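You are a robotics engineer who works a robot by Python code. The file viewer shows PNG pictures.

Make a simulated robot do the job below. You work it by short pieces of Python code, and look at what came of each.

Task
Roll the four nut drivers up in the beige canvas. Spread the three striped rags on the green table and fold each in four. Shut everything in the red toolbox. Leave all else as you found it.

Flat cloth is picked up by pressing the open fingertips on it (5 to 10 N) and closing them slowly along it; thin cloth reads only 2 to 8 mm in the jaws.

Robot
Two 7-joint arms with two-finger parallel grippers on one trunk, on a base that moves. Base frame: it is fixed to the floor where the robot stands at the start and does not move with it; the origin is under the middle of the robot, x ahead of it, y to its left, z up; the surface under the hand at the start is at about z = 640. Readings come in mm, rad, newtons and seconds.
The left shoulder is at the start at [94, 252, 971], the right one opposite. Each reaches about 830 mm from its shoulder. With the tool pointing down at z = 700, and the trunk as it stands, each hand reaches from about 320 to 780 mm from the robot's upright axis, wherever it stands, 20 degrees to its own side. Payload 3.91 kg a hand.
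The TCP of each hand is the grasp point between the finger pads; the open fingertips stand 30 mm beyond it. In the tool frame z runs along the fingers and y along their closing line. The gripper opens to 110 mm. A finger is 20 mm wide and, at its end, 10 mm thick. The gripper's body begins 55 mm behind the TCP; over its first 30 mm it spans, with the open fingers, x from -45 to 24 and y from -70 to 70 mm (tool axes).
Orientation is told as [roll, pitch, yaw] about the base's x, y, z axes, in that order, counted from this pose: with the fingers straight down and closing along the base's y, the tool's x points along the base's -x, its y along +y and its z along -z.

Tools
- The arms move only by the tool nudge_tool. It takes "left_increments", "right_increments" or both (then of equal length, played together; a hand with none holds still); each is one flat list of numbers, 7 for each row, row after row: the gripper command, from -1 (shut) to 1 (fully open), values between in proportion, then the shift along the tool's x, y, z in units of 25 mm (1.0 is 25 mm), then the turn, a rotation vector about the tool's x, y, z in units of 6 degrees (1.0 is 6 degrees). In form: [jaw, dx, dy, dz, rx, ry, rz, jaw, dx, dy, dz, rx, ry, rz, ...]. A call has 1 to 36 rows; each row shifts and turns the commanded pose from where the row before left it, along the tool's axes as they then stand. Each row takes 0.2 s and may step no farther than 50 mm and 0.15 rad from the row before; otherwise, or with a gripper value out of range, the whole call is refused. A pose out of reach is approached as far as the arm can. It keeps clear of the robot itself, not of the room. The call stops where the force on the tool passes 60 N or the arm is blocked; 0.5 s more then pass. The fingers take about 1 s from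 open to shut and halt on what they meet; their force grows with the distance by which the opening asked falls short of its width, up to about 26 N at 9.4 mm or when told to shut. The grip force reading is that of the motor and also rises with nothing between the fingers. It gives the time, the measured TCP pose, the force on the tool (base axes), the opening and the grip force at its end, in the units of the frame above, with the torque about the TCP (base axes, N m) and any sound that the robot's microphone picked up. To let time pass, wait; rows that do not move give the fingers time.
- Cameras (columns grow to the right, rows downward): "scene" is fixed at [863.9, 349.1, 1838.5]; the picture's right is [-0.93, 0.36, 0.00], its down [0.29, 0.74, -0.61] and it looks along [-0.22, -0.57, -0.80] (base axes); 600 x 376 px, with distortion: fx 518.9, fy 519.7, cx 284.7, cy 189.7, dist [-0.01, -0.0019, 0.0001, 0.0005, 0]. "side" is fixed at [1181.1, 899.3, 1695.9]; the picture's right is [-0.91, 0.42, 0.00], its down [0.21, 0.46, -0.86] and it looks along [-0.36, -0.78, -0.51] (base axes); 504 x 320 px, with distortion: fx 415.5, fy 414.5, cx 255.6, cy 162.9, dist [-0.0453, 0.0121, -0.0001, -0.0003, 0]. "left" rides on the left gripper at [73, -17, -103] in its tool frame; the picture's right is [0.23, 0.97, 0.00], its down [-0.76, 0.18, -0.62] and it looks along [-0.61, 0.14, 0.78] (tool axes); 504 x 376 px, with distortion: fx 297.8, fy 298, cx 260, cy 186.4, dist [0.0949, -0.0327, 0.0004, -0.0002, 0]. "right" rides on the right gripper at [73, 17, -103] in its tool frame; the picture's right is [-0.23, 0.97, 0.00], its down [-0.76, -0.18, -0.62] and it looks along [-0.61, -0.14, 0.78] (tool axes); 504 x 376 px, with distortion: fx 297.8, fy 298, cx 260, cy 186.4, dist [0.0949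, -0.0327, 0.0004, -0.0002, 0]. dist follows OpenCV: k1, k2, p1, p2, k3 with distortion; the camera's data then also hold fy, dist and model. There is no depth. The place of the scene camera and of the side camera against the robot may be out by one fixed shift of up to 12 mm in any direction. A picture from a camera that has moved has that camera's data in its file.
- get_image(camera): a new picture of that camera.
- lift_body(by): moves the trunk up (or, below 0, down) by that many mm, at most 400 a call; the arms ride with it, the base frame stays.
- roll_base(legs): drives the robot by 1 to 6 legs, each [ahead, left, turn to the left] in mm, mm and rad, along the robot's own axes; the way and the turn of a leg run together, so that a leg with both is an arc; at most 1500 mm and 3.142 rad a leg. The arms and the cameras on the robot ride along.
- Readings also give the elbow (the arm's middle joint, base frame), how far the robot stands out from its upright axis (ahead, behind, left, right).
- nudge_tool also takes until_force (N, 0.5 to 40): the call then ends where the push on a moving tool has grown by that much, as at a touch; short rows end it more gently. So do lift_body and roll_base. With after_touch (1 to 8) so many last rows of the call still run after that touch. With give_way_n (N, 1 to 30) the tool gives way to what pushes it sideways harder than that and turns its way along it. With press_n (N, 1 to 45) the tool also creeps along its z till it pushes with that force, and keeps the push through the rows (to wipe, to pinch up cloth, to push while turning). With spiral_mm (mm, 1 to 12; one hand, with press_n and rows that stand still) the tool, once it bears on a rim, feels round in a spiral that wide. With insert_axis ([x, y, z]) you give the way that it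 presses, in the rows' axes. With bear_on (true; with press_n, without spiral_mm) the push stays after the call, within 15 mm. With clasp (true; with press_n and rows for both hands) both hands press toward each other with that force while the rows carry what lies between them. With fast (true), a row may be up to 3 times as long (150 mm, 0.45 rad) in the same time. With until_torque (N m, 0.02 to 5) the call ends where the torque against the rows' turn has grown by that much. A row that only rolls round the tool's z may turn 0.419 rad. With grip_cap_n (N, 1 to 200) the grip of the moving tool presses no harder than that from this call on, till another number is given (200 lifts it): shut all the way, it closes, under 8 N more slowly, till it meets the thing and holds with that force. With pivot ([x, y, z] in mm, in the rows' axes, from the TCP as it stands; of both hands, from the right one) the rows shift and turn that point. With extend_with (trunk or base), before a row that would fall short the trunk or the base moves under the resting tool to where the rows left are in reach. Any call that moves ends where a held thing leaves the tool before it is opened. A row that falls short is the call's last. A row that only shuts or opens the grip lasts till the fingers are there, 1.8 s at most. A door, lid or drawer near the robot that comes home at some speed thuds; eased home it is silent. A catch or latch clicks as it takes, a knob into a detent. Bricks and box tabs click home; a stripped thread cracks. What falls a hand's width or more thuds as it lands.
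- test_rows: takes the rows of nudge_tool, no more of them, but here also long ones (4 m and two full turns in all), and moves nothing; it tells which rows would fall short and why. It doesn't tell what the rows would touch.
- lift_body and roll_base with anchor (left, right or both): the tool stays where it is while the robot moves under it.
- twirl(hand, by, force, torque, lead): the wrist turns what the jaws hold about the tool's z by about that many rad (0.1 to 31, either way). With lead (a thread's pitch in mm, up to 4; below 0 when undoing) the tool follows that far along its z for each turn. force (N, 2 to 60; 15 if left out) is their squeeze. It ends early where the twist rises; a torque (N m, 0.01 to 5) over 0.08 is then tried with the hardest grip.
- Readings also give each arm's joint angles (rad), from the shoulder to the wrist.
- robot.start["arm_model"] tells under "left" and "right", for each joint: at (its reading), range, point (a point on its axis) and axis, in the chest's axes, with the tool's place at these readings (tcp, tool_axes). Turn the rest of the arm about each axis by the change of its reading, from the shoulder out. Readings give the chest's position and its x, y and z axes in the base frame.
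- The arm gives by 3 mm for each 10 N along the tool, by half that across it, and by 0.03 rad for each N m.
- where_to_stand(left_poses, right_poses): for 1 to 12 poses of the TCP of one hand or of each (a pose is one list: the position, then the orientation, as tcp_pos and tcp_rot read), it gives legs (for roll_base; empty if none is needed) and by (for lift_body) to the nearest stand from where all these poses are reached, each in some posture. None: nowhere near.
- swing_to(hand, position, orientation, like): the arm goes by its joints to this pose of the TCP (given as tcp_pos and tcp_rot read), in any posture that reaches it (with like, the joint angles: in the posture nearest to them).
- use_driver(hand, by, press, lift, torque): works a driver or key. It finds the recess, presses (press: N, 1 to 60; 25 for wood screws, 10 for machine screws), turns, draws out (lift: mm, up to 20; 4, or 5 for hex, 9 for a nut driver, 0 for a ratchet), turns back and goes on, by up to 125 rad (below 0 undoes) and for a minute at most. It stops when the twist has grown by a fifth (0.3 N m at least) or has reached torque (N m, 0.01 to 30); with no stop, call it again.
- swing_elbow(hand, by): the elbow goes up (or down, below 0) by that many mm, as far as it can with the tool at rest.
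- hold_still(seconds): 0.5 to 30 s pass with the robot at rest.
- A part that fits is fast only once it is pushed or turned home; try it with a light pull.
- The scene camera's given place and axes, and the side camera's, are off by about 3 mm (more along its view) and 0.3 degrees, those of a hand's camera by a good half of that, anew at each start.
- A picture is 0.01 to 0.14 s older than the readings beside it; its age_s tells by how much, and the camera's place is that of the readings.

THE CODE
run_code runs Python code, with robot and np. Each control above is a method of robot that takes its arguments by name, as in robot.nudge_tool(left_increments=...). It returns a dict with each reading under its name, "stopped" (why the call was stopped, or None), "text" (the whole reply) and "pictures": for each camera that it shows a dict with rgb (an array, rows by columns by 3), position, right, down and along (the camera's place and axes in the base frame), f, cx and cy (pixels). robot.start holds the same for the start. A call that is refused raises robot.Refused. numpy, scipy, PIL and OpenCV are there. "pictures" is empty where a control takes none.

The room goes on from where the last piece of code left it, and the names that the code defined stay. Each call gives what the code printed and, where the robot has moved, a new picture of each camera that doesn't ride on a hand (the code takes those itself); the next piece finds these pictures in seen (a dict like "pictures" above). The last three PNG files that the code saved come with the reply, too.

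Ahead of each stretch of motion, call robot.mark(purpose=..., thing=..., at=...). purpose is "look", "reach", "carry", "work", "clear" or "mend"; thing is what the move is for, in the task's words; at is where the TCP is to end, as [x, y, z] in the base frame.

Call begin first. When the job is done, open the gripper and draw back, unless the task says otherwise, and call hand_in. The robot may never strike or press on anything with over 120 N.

Request:
begin()

```text
The code runs in /workdir/runs/start0.
time_s: 0.0
left_tcp_pos: [427.6, -55.6, 1052.3]
left_tcp_rot: [0.002, -0.007, 0.0]
left_wrist_force: [0.0, 0.0, 0.0]
left_torque: [0.0, 0.0, 0.0]
left_grip_width: 110.1
left_grip_force: 0.1
left_joint angles: [2.592, -0.021, -1.154, 1.401, -1.248, 2.014, -1.571]
left_elbow: [399.0, 218.1, 1102.9]
right_tcp_pos: [315.2, -453.7, 953.9]
right_tcp_rot: [0.002, -0.006, -0.003]
right_wrist_force: [0.0, 0.0, 0.0]
right_torque: [0.0, 0.0, 0.0]
right_grip_width: 110.1
right_grip_force: 0.0
right_joint angles: [1.189, 2.276, -0.358, 2.197, 2.217, -1.442, 0.272]
right_elbow: [12.0, -512.0, 1163.9]
trunk travel left (down, up): [-230.0, 284.0]
robot x, y, heading: [-2.0, 2.2, -0.004]
stands out: [490.0, 320.0, 320.0, 590.0]
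chest position: [77.8, 0.0, 983.3]
chest axes: [[0.7956, 0.0, -0.6059], [0.0, 1.0, 0.0], [0.6059, 0.0, 0.7956]]
at 0 s; pictures: scene, side
```

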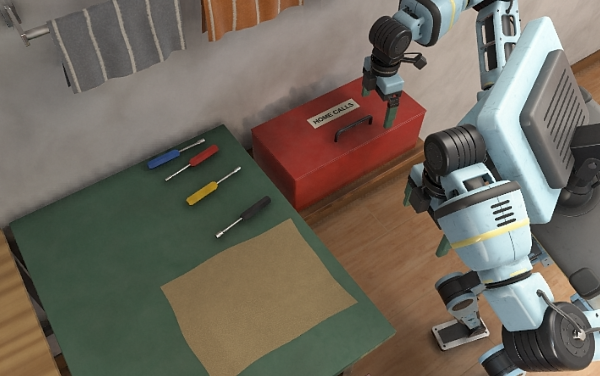

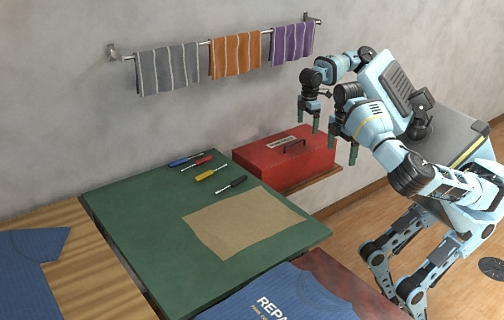

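```python
import numpy as np, cv2
from PIL import Image
print(robot.start.keys())
for k,v in robot.start.items():
    if k not in('pictures',): print(k, v)
P={}
for c in ['scene','side','left','right']:
    r=robot.get_image(camera=c)
    print(r.keys())
    P[c]=r['pictures'][c]
    print(c,{k:v for k,v in P[c].items() if k!='rgb'})
def up(rgb,s=2):
    return cv2.resize(np.asarray(rgb),None,fx=s,fy=s,interpolation=cv2.INTER_CUBIC)
Image.fromarray(up(P['scene']['rgb'],2.5)).save('scene0.png')
Image.fromarray(up(P['side']['rgb'],3)).save('side0.png')
Image.fromarray(np.hstack([up(P['left']['rgb'],1.5),up(P['right']['rgb'],1.5)])).save('hands0.png')
```

```text
dict_keys(['stopped', 'text', 'time_s', 'left_tcp_pos', 'left_tcp_rot', 'left_wrist_force', 'left_torque', 'left_grip_width', 'left_grip_force', 'left_joint angles', 'left_elbow', 'right_tcp_pos', 'right_tcp_rot', 'right_wrist_force', 'right_torque', 'right_grip_width', 'right_grip_force', 'right_joint angles', 'right_elbow', 'trunk travel left (down, up)', 'robot x, y, heading', 'stands out', 'chest position', 'chest axes', 'pictures', 'arm_model'])
stopped None
text time_s: 0.0
left_tcp_pos: [427.6, -55.6, 1052.3]
left_tcp_rot: [0.002, -0.007, 0.0]
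left_wrist_force: [0.0, 0.0, 0.0]
left_torque: [0.0, 0.0, 0.0]
left_grip_width: 110.1
left_grip_force: 0.1
left_joint angles: [2.592, -0.021, -1.154, 1.401, -1.248, 2.014, -1.571]
left_elbow: [399.0, 218.1, 1102.9]
right_tcp_pos: [315.2, -453.7, 953.9]
right_tcp_rot: [0.002, -0.006, -0.003]
right_wrist_force: [0.0, 0.0, 0.0]
right_torque: [0.0, 0.0, 0.0]
right_grip_width: 110.1
right_grip_force: 0.0
right_joint angles: [1.189, 2.276, -0.358, 2.197, 2.217, -1.442, 0.272]
right_elbow: [12.0, -512.0, 1163.9]
trunk travel left (down, up): [-230.0, 284.0]
robot x, y, heading: [-2.0, 2.2, -0.004]
stands out: [490.0, 320.0, 320.0, 590.0]
chest position: [77.8, 0.0, 983.3]
chest axes: [[0.7956, 0.0, -0.6059], [0.0, 1.0, 0.0], [0.6059, 0.0, 0.7956]]
time_s 0.0
left_tcp_pos [427.6, -55.6, 1052.3]
left_tcp_rot [0.002, -0.007, 0.0]
left_wrist_force [0.0, 0.0, 0.0]
left_torque [0.0, 0.0, 0.0]
left_grip_width 110.1
left_grip_force 0.1
left_joint angles [2.592, -0.021, -1.154, 1.401, -1.248, 2.014, -1.571]
left_elbow [399.0, 218.1, 1102.9]
right_tcp_pos [315.2, -453.7, 953.9]
right_tcp_rot [0.002, -0.006, -0.003]
right_wrist_force [0.0, 0.0, 0.0]
right_torque [0.0, 0.0, 0.0]
right_grip_width 110.1
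right_grip_force 0.0
right_joint angles [1.189, 2.276, -0.358, 2.197, 2.217, -1.442, 0.272]
right_elbow [12.0, -512.0, 1163.9]
trunk travel left (down, up) [-230.0, 284.0]
robot x, y, heading [-2.0, 2.2, -0.004]
stands out [490.0, 320.0, 320.0, 590.0]
chest position [77.8, 0.0, 983.3]
chest axes [[0.7956, 0.0, -0.6059], [0.0, 1.0, 0.0], [0.6059, 0.0, 0.7956]]
arm_model {'left': {'at': [2.59146, -0.02025, -1.15384, 1.40185, -1.24826, 2.01376, -1.56992], 'range': [[-1.15192, 2.96706], [-0.40143, 2.56563], [-2.56563, 2.56563], [0.03491, 2.51327], [-2.86234, 2.86234], [-2.00713, 2.00713], [-3.00197, 3.00197]], 'point': [[20.0, 182.0, 0.0], [20.0, 252.0, 0.0], [72.2, 250.0, 85.1], [183.3, 217.8, 289.5], [174.8, 132.9, 346.8], [120.1, -56.0, 417.1], [153.8, -55.9, 373.6]], 'axis': [[0.0, -1.0, 0.0], [-0.8524, 0.0, 0.5228], [-0.5227, 0.0202, -0.8523], [0.7751, -0.4048, -0.485], [0.2619, 0.9045, -0.3365], [0.791, -0.0014, 0.6118], [-0.6118, -0.0025, 0.791]], 'slides': [False, False, False, False, False, False, False], 'tcp': [236.4, -55.5, 266.8], 'tool_axes': [[-0.791, 0.0006, -0.6118], [-0.0011, 1.0, 0.0024], [0.6118, 0.0025, -0.791]]}, 'right': {'at': [1.18874, 2.27521, -0.35744, 2.19772, 2.21692, -1.44199, 0.27279], 'range': [[-1.15192, 2.96706], [-0.40143, 2.56563], [-2.56563, 2.56563], [0.03491, 2.51327], [-2.86234, 2.86234], [-2.00713, 2.00713], [-3.00197, 3.00197]], 'point': [[20.0, -182.0, 0.0], [20.0, -252.0, 0.0], [-40.0, -328.1, 24.1], [-162.1, -512.4, 103.4], [-84.0, -509.0, 170.2], [90.6, -454.0, 270.9], [124.1, -453.9, 227.3]], 'axis': [[0.0, -1.0, 0.0], [-0.3729, 0.0, -0.9279], [-0.6008, -0.762, 0.2414], [-0.5319, 0.6066, 0.5909], [0.8357, 0.2635, 0.4818], [0.2112, -0.9641, 0.1609], [0.6101, 0.0014, -0.7923]], 'slides': [False, False, False, False, False, False,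 False], 'tcp': [206.5, -453.7, 120.3], 'tool_axes': [[-0.7923, 0.0041, -0.6101], [0.0024, 1.0, 0.0036], [0.6101, 0.0014, -0.7923]]}}
dict_keys(['stopped', 'text', 'taken', 'pictures'])
scene {'position': array([ 863.9,  349.1, 1838.5]), 'right': array([-0.9327,  0.3607,  0.    ]), 'down': array([ 0.2869,  0.7417, -0.6063]), 'along': array([-0.2187, -0.5654, -0.7953]), 'f': 518.9, 'cx': 284.7, 'cy': 189.7, 'fy': 519.7, 'dist': array([-0.01  , -0.0019,  0.0001,  0.0005,  0.    ]), 'model': 'radial', 'age_s': 0.045}
dict_keys(['stopped', 'text', 'taken', 'pictures'])
side {'position': array([1181.1,  899.3, 1695.9]), 'right': array([-0.9081,  0.4188,  0.    ]), 'down': array([ 0.2134,  0.4627, -0.8604]), 'along': array([-0.3604, -0.7813, -0.5096]), 'f': 415.5, 'cx': 255.6, 'cy': 162.9, 'fy': 414.5, 'dist': array([-0.0453,  0.0121, -0.0001, -0.0003,  0.    ]), 'model': 'radial', 'age_s': 0.023}
dict_keys(['stopped', 'text', 'taken', 'pictures'])
left {'position': array([ 354.9,  -72.2, 1154. ]), 'right': array([-2.276e-01,  9.738e-01,  7.000e-04]), 'down': array([0.757 , 0.1765, 0.629 ]), 'along': array([ 0.6124,  0.1437, -0.7774]), 'f': 297.8, 'cx': 260.0, 'cy': 186.4, 'fy': 298.0, 'dist': array([ 0.0949, -0.0327,  0.0004, -0.0002,  0.    ]), 'model': 'radial', 'age_s': 0.02}
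dict_keys(['stopped', 'text', 'taken', 'pictures'])
right {'position': array([ 243.3, -437.3, 1057.3]), 'right': array([0.2303, 0.9731, 0.0024]), 'down': array([ 0.7579, -0.1809,  0.6268]), 'along': array([ 0.6104, -0.1426, -0.7791]), 'f': 297.8, 'cx': 260.0, 'cy': 186.4, 'fy': 298.0, 'dist': array([ 0.0949, -0.0327,  0.0004, -0.0002,  0.    ]), 'model': 'radial', 'age_s': 0.03}
at 0 s; pictures: scene0.png, side0.png, hands0.png
```

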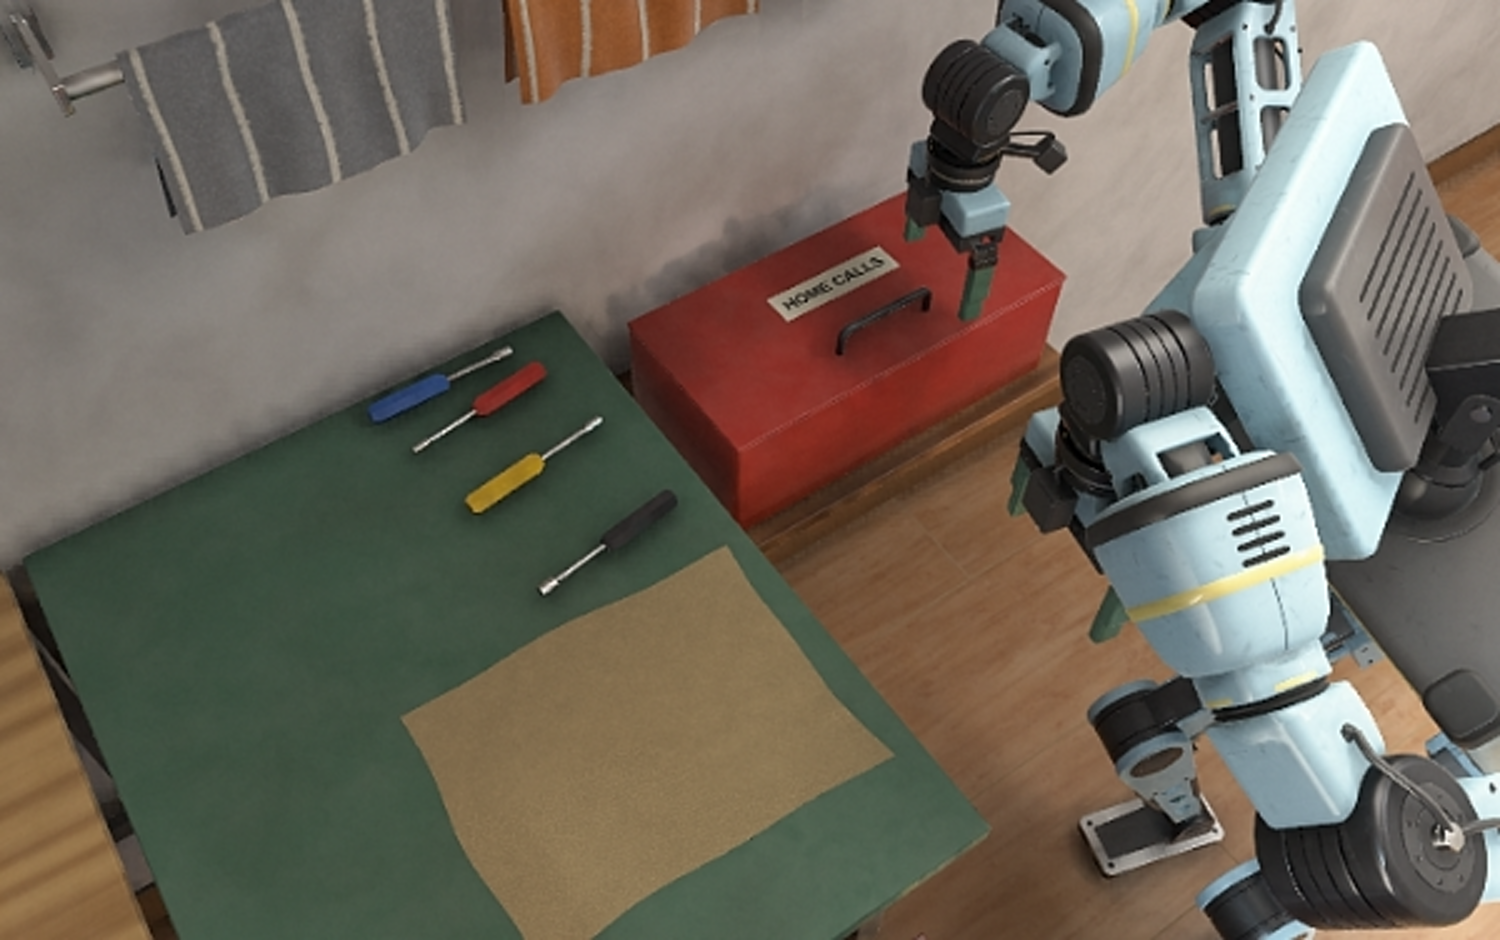

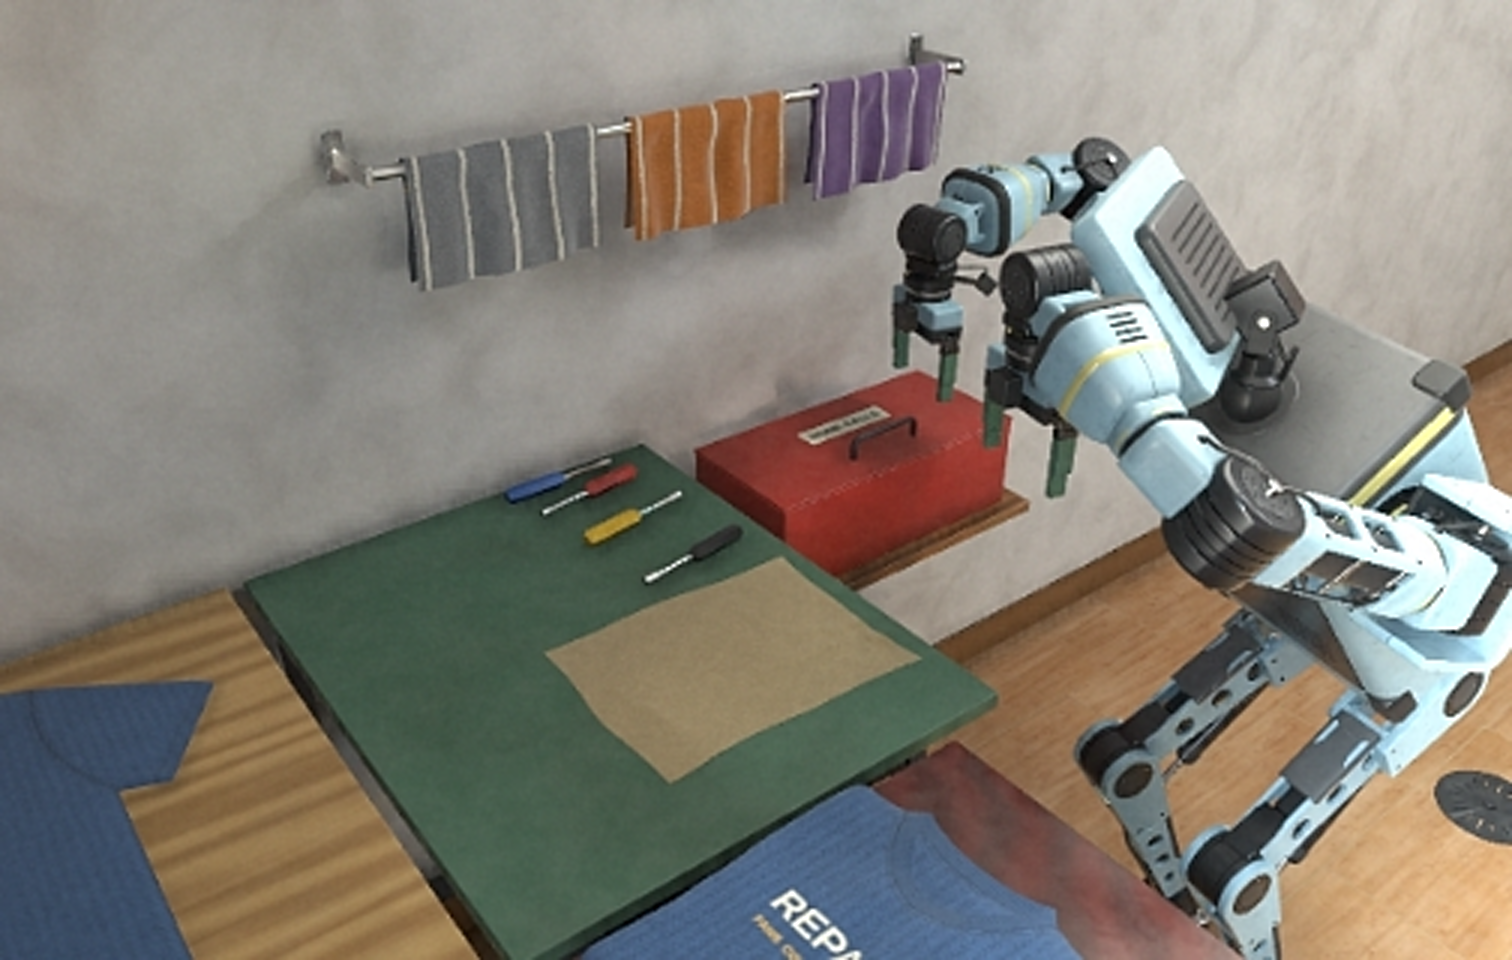

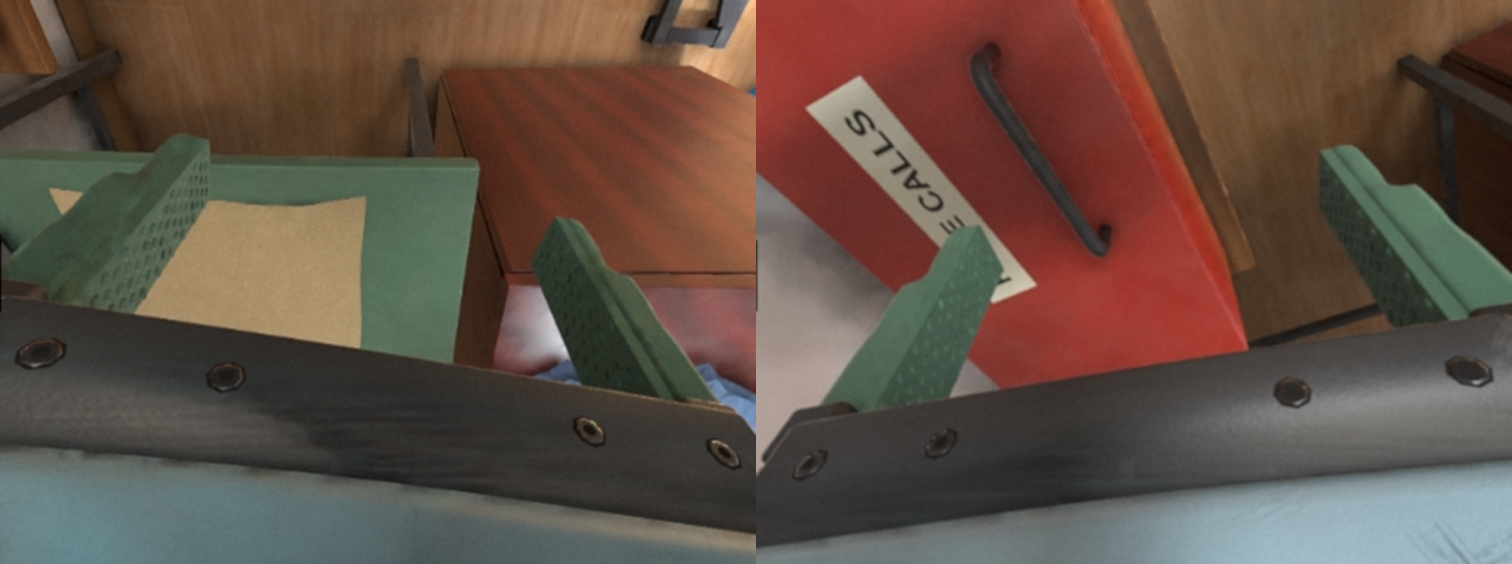

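```python
def Kof(c): return np.array([[c['f'],0,c['cx']],[0,c.get('fy',c['f']),c['cy']],[0,0,1.]])
def Rof(c): return np.array([c['right'],c['down'],c['along']],float)
def ray(c,u,v):
    n=cv2.undistortPoints(np.array([[[u,v]]],float),Kof(c),np.array(c['dist'],float))[0,0]
    d=Rof(c).T@np.array([n[0],n[1],1.]); return np.array(c['position'],float),d/np.linalg.norm(d)
def proj(c,p):
    p=np.atleast_2d(np.array(p,float)); q=(p-np.array(c['position']))@Rof(c).T
    uv,_=cv2.projectPoints(q.reshape(-1,1,3),np.zeros(3),np.zeros(3),Kof(c),np.array(c['dist'],float))
    return uv.reshape(-1,2)
def onz(c,u,v,z):
    o,d=ray(c,u,v); return o+d*(z-o[2])/d[2]
def onplane(c,u,v,ax,val):
    o,d=ray(c,u,v); return o+d*(val-o[ax])/d[ax]
def tri(obs):
    A=np.zeros((3,3));b=np.zeros(3);rs=[]
    for c,u,v in obs:
        o,d=ray(c,u,v); M=np.eye(3)-np.outer(d,d); A+=M;b+=M@o; rs.append((o,M))
    p=np.linalg.solve(A,b); return p,[round(float(np.linalg.norm(M@(p-o))),1) for o,M in rs]
def un(U,V,s): return ((U+.5)/s-.5,(V+.5)/s-.5)
np.set_printoptions(precision=1,suppress=True,linewidth=160)
S,D=P['scene'],P['side']
pts={'tbl near-right':((558,311),(642,444)),'tbl far-right':((24,558),(243,583)),'tbl near-left':((990,828),(998,699)),
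'canv nr':((727,545),(781,557)),'canv nl':((894,755),(922,659)),'canv fr':((401,718),(545,652)),
'box top far wall':((629,324),(696,450)),'box top far front':((738,449),(785,510)),'box top near front':((1065,277),(1011,418)),
'handle a':((840,352),(854,458)),'handle b':((927,308),(913,434)),
'blue end':((371,414),(507,497)),'blue tip':((512,351),(611,461)),'red end':((543,369),(635,470)),'red tip':((415,450),(543,513)),
'yel end':((470,505),(587,538)),'yel tip':((601,421),(682,493)),'blk end':((673,497),(739,531)),'blk tip':((541,591),(645,579)),
'rail end':((66,100),(368,176)),'grey bl':((188,234),(425,291)),'grey br':((466,122),(600,246)),'or bl':((524,104),(638,240)),'or br':((759,12),(785,203)),'grey top':((124,54),(408,158))}
for k,(a,b) in pts.items():
    p,e=tri([(S,*un(*a,2.5)),(D,*un(*b,3))]); print(k,p,e)
```

```text
tbl near-right [ 661.3 -664.7  804.1] [5.2, 5.2]
tbl far-right [1240.8 -544.1  794.1] [5.6, 5.6]
tbl near-left [495.2  34.2 788.9] [3.7, 3.7]
canv nr [ 600.7 -306.2  802. ] [5.0, 5.0]
canv nl [544.9 -50.  801.4] [3.2, 3.2]
canv fr [ 934.8 -236.6  805.4] [4.0, 4.0]
box top far wall [ 592.9 -619.9  800.8] [4.7, 4.7]
box top far front [ 545.1 -413.7  799. ] [4.0, 4.0]
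box top near front [ 110.  -506.1  805.1] [5.0, 5.0]
handle a [ 395.5 -492.5  806.4] [4.2, 4.2]
handle b [ 281.3 -514.9  810.2] [5.4, 5.4]
blue end [ 886.6 -587.5  809.6] [5.2, 5.2]
blue tip [ 726.8 -613.2  816.5] [4.9, 4.9]
red end [ 702.7 -578.7  813.9] [4.8, 4.8]
red tip [ 854.6 -520.9  813. ] [4.6, 4.6]
yel end [ 820.6 -431.8  816.1] [4.9, 4.9]
yel tip [ 668.2 -484.3  818.4] [4.2, 4.2]
blk end [ 631.4 -372.   811.8] [4.6, 4.6]
blk tip [ 784.2 -311.3  817. ] [4.8, 4.8]
rail end [1012.9 -493.6 1299.8] [6.0, 6.0]
grey bl [ 971.8 -498.7 1159.4] [2.7, 2.7]
grey br [ 739.3 -552.8 1161.2] [4.5, 4.5]
or bl [ 686.7 -560.5 1159.2] [3.8, 3.8]
or br [ 455.5 -605.1 1164.7] [5.1, 5.1]
grey top [ 966.7 -512.4 1310.6] [3.6, 3.6]
at 0 s; pictures: none, as the robot has not moved
```

```python
import time
def grab(cam,n=1):
    acc=0
    for i in range(n):
        c=robot.get_image(camera=cam)['pictures'][cam]; acc=acc+np.asarray(c['rgb'],float)
    c=dict(c); c['rgb']=np.clip(acc/n+.5,0,255).astype(np.uint8); return c
t=time.time()
P={c:grab(c,4) for c in ['scene','side','left','right']}
print(time.time()-t)
def crop(c,x0,y0,x1,y1,s,grid=10,gain=1.0,pts=None):
    im=cv2.resize(np.asarray(c['rgb'])[y0:y1,x0:x1],None,fx=s,fy=s,interpolation=cv2.INTER_CUBIC)
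    im=np.clip(im.astype(float)*gain,0,255).astype(np.uint8).copy()
    if grid:
        for x in range((x0//grid+1)*grid,x1,grid):
            X=int((x-x0+.5)*s); cv2.line(im,(X,0),(X,6),(255,255,0),1)
            if x%(2*grid)==0: cv2.putText(im,str(x),(X-12,18),0,.4,(255,255,0),1)
        for y in range((y0//grid+1)*grid,y1,grid):
            Y=int((y-y0+.5)*s); cv2.line(im,(0,Y),(6,Y),(255,255,0),1)
            if y%(2*grid)==0: cv2.putText(im,str(y),(8,Y+4),0,.4,(255,255,0),1)
    if pts is not None:
        for u,v in proj(c,pts): cv2.circle(im,(int((u-x0+.5)*s),int((v-y0+.5)*s)),3,(0,255,255),1)
    return im
def save(n,im): Image.fromarray(im).save(n)
S,D=P['scene'],P['side']
save('a.png',crop(D,100,0,330,110,7,gain=1.3))
save('b.png',crop(S,130,60,440,250,5,gain=1.3))
save('c.png',crop(S,0,0,320,110,5,gain=1.3))
```

```text
6.488244533538818
at 0 s; pictures: a.png, b.png, c.png
```

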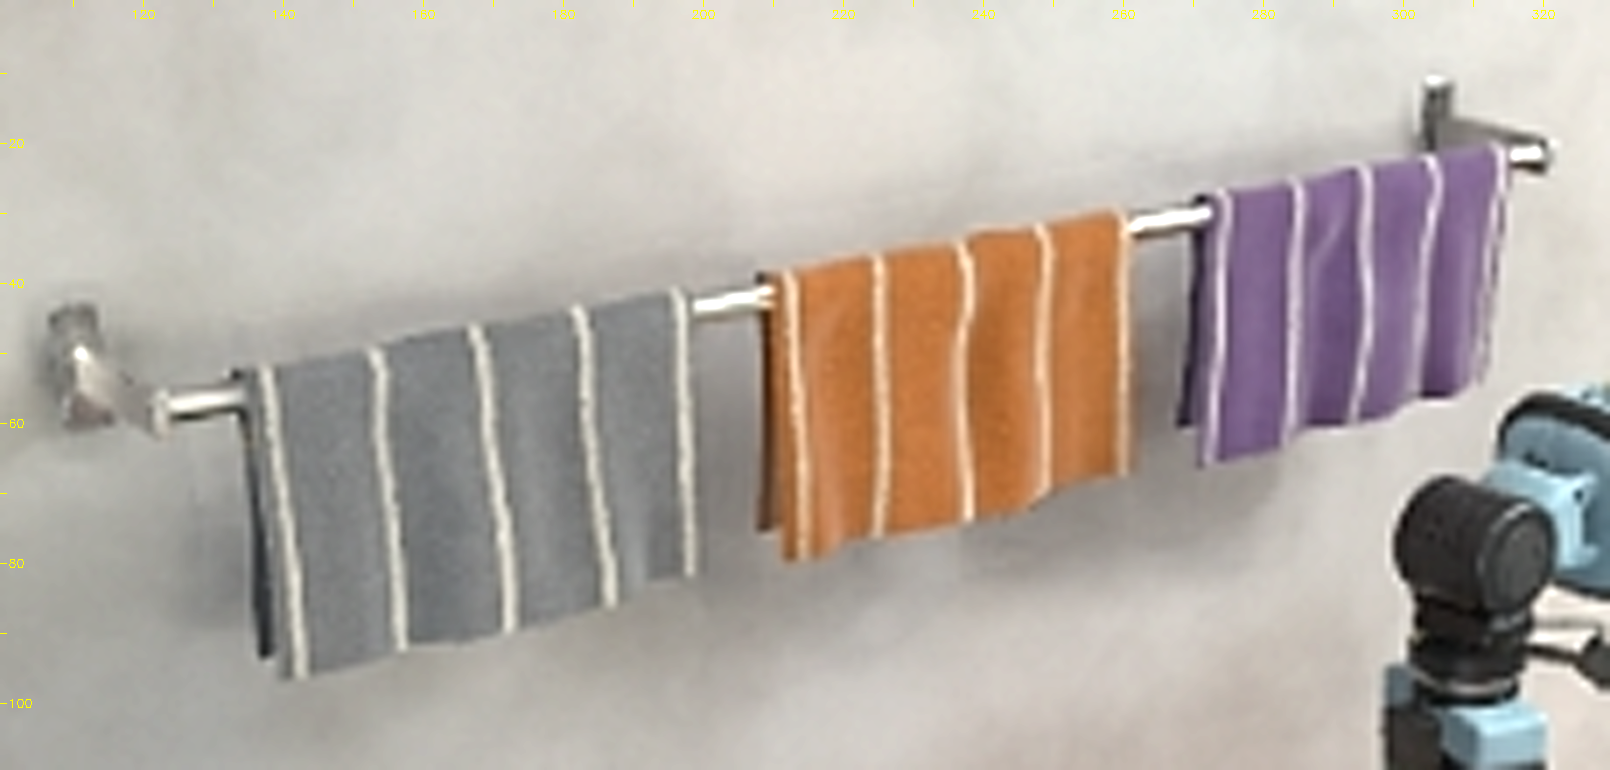

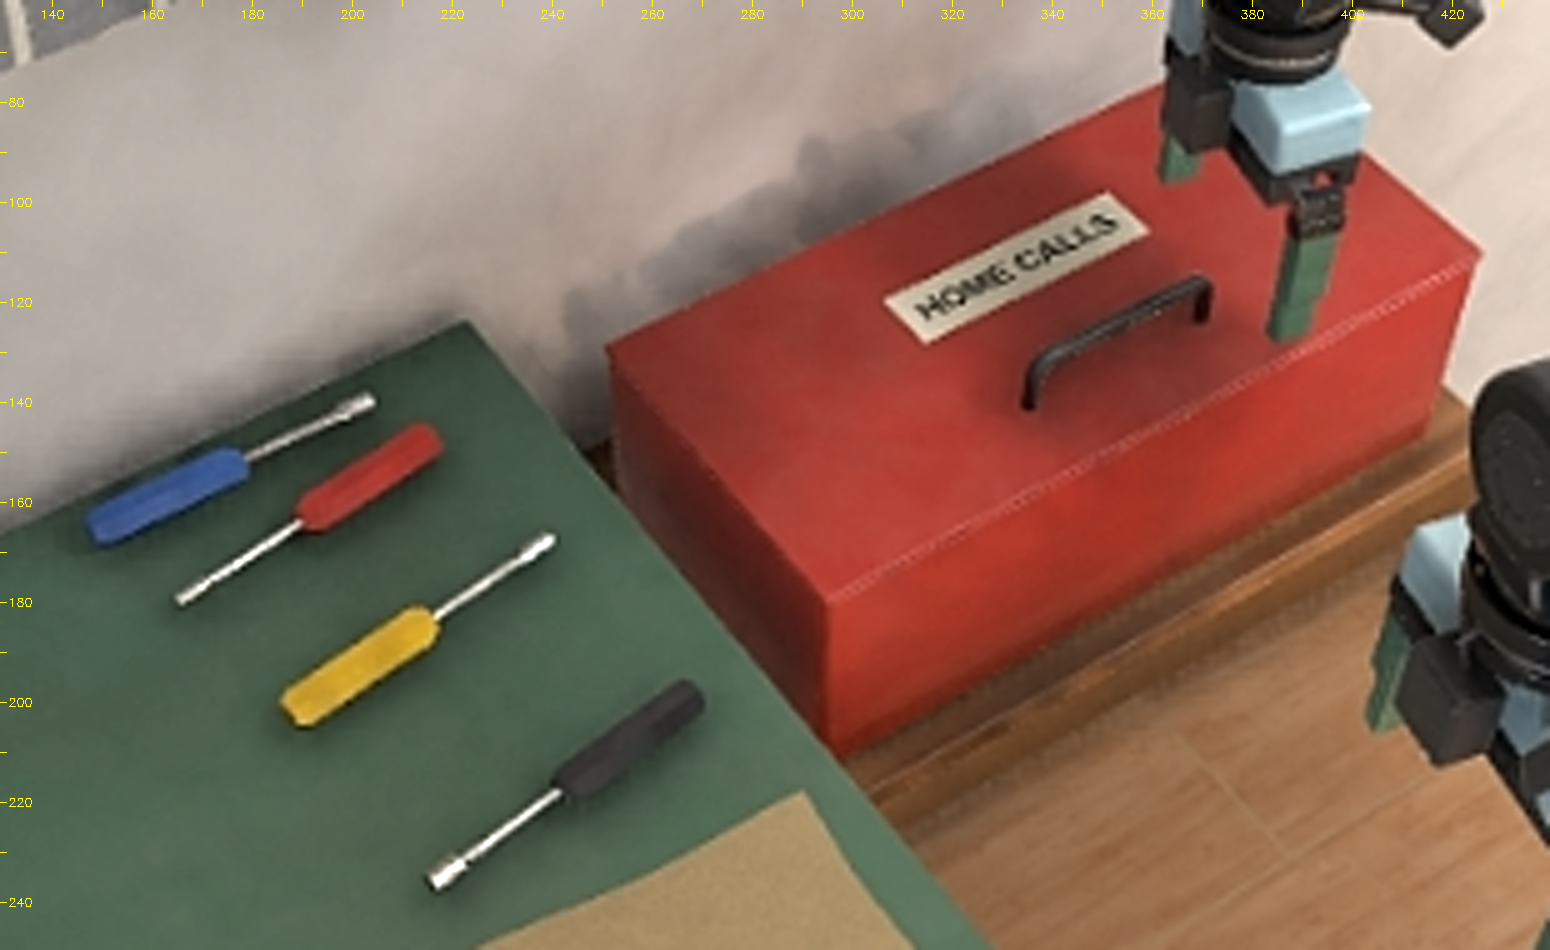

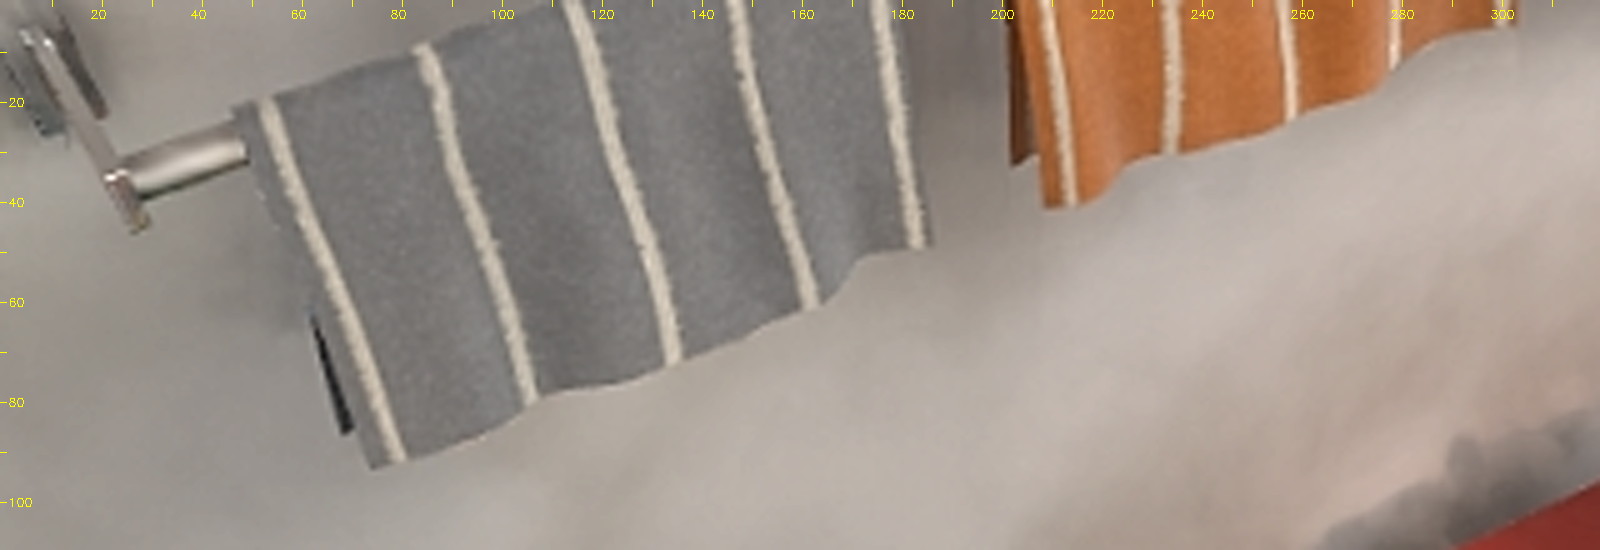

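```python
save('a.png',crop(D,220,90,380,200,9,gain=1.3))
save('b.png',crop(D,150,135,340,270,8,gain=1.3))
save('c.png',np.hstack([crop(P['left'],0,60,340,260,3,gain=1.2,grid=20),crop(P['right'],0,10,250,210,3,gain=1.3,grid=20)]))
```

```text
at 0 s; pictures: a.png, b.png, c.png
```

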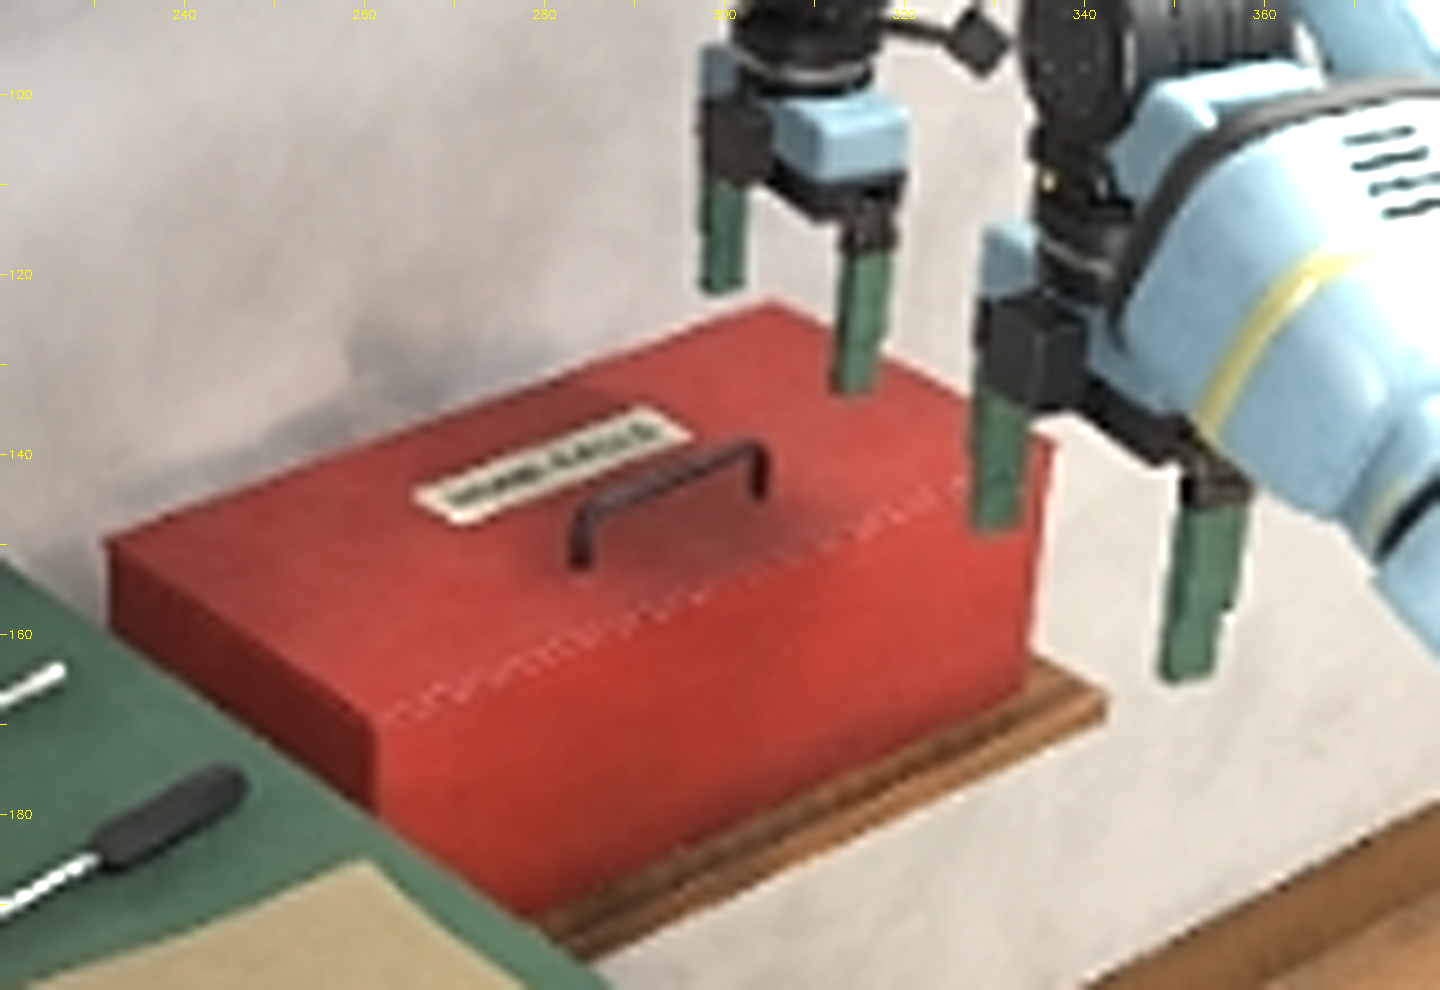

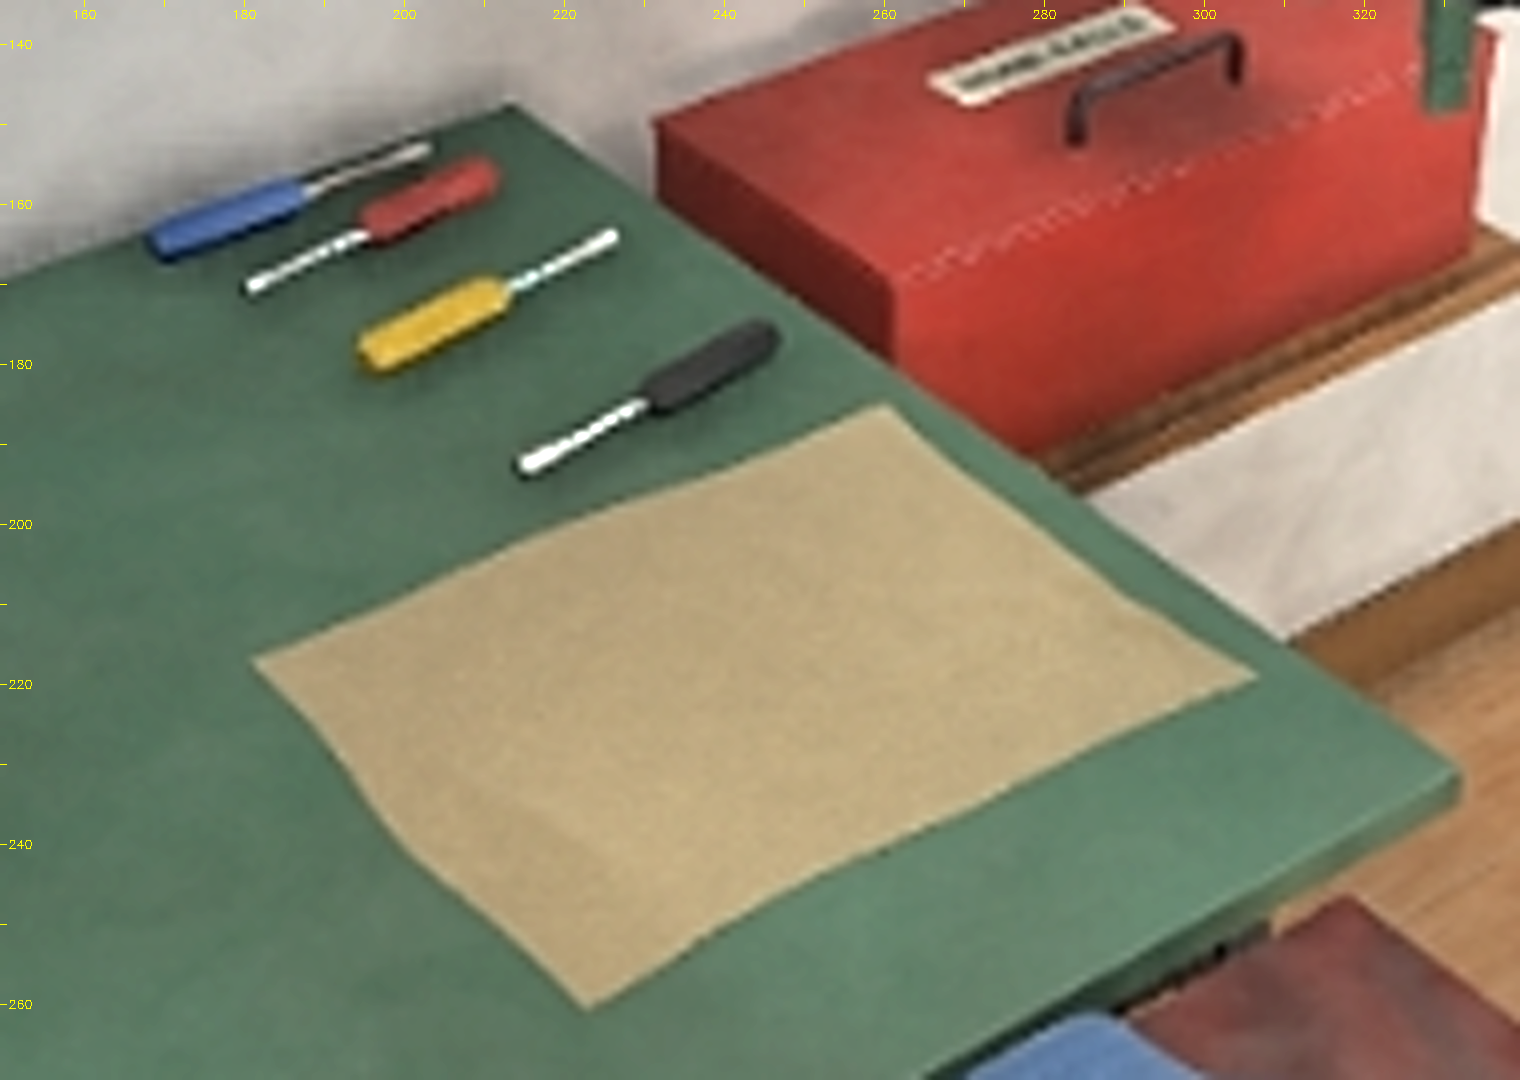

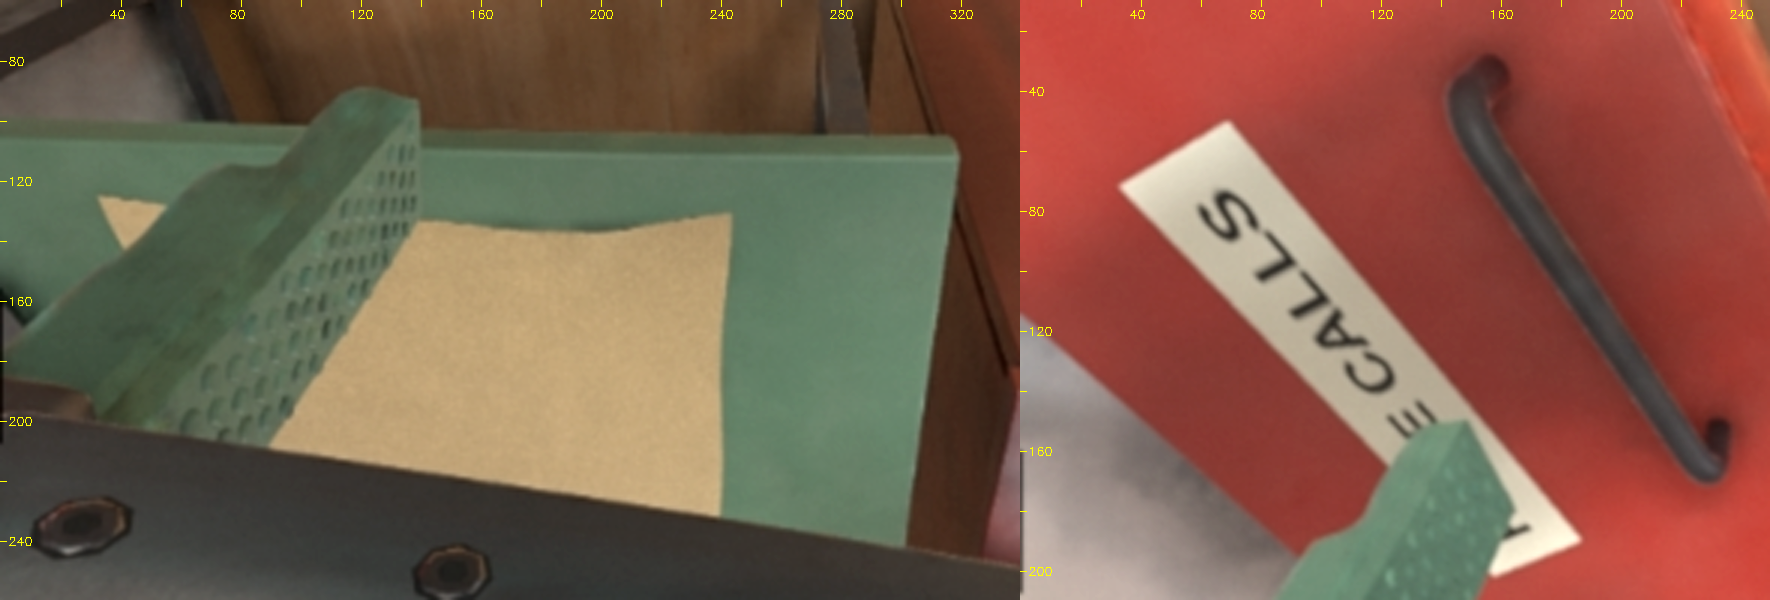

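```python
save('a.png',crop(S,150,180,470,376,5,gain=1.3))
```

```text
at 0 s; pictures: a.png
```

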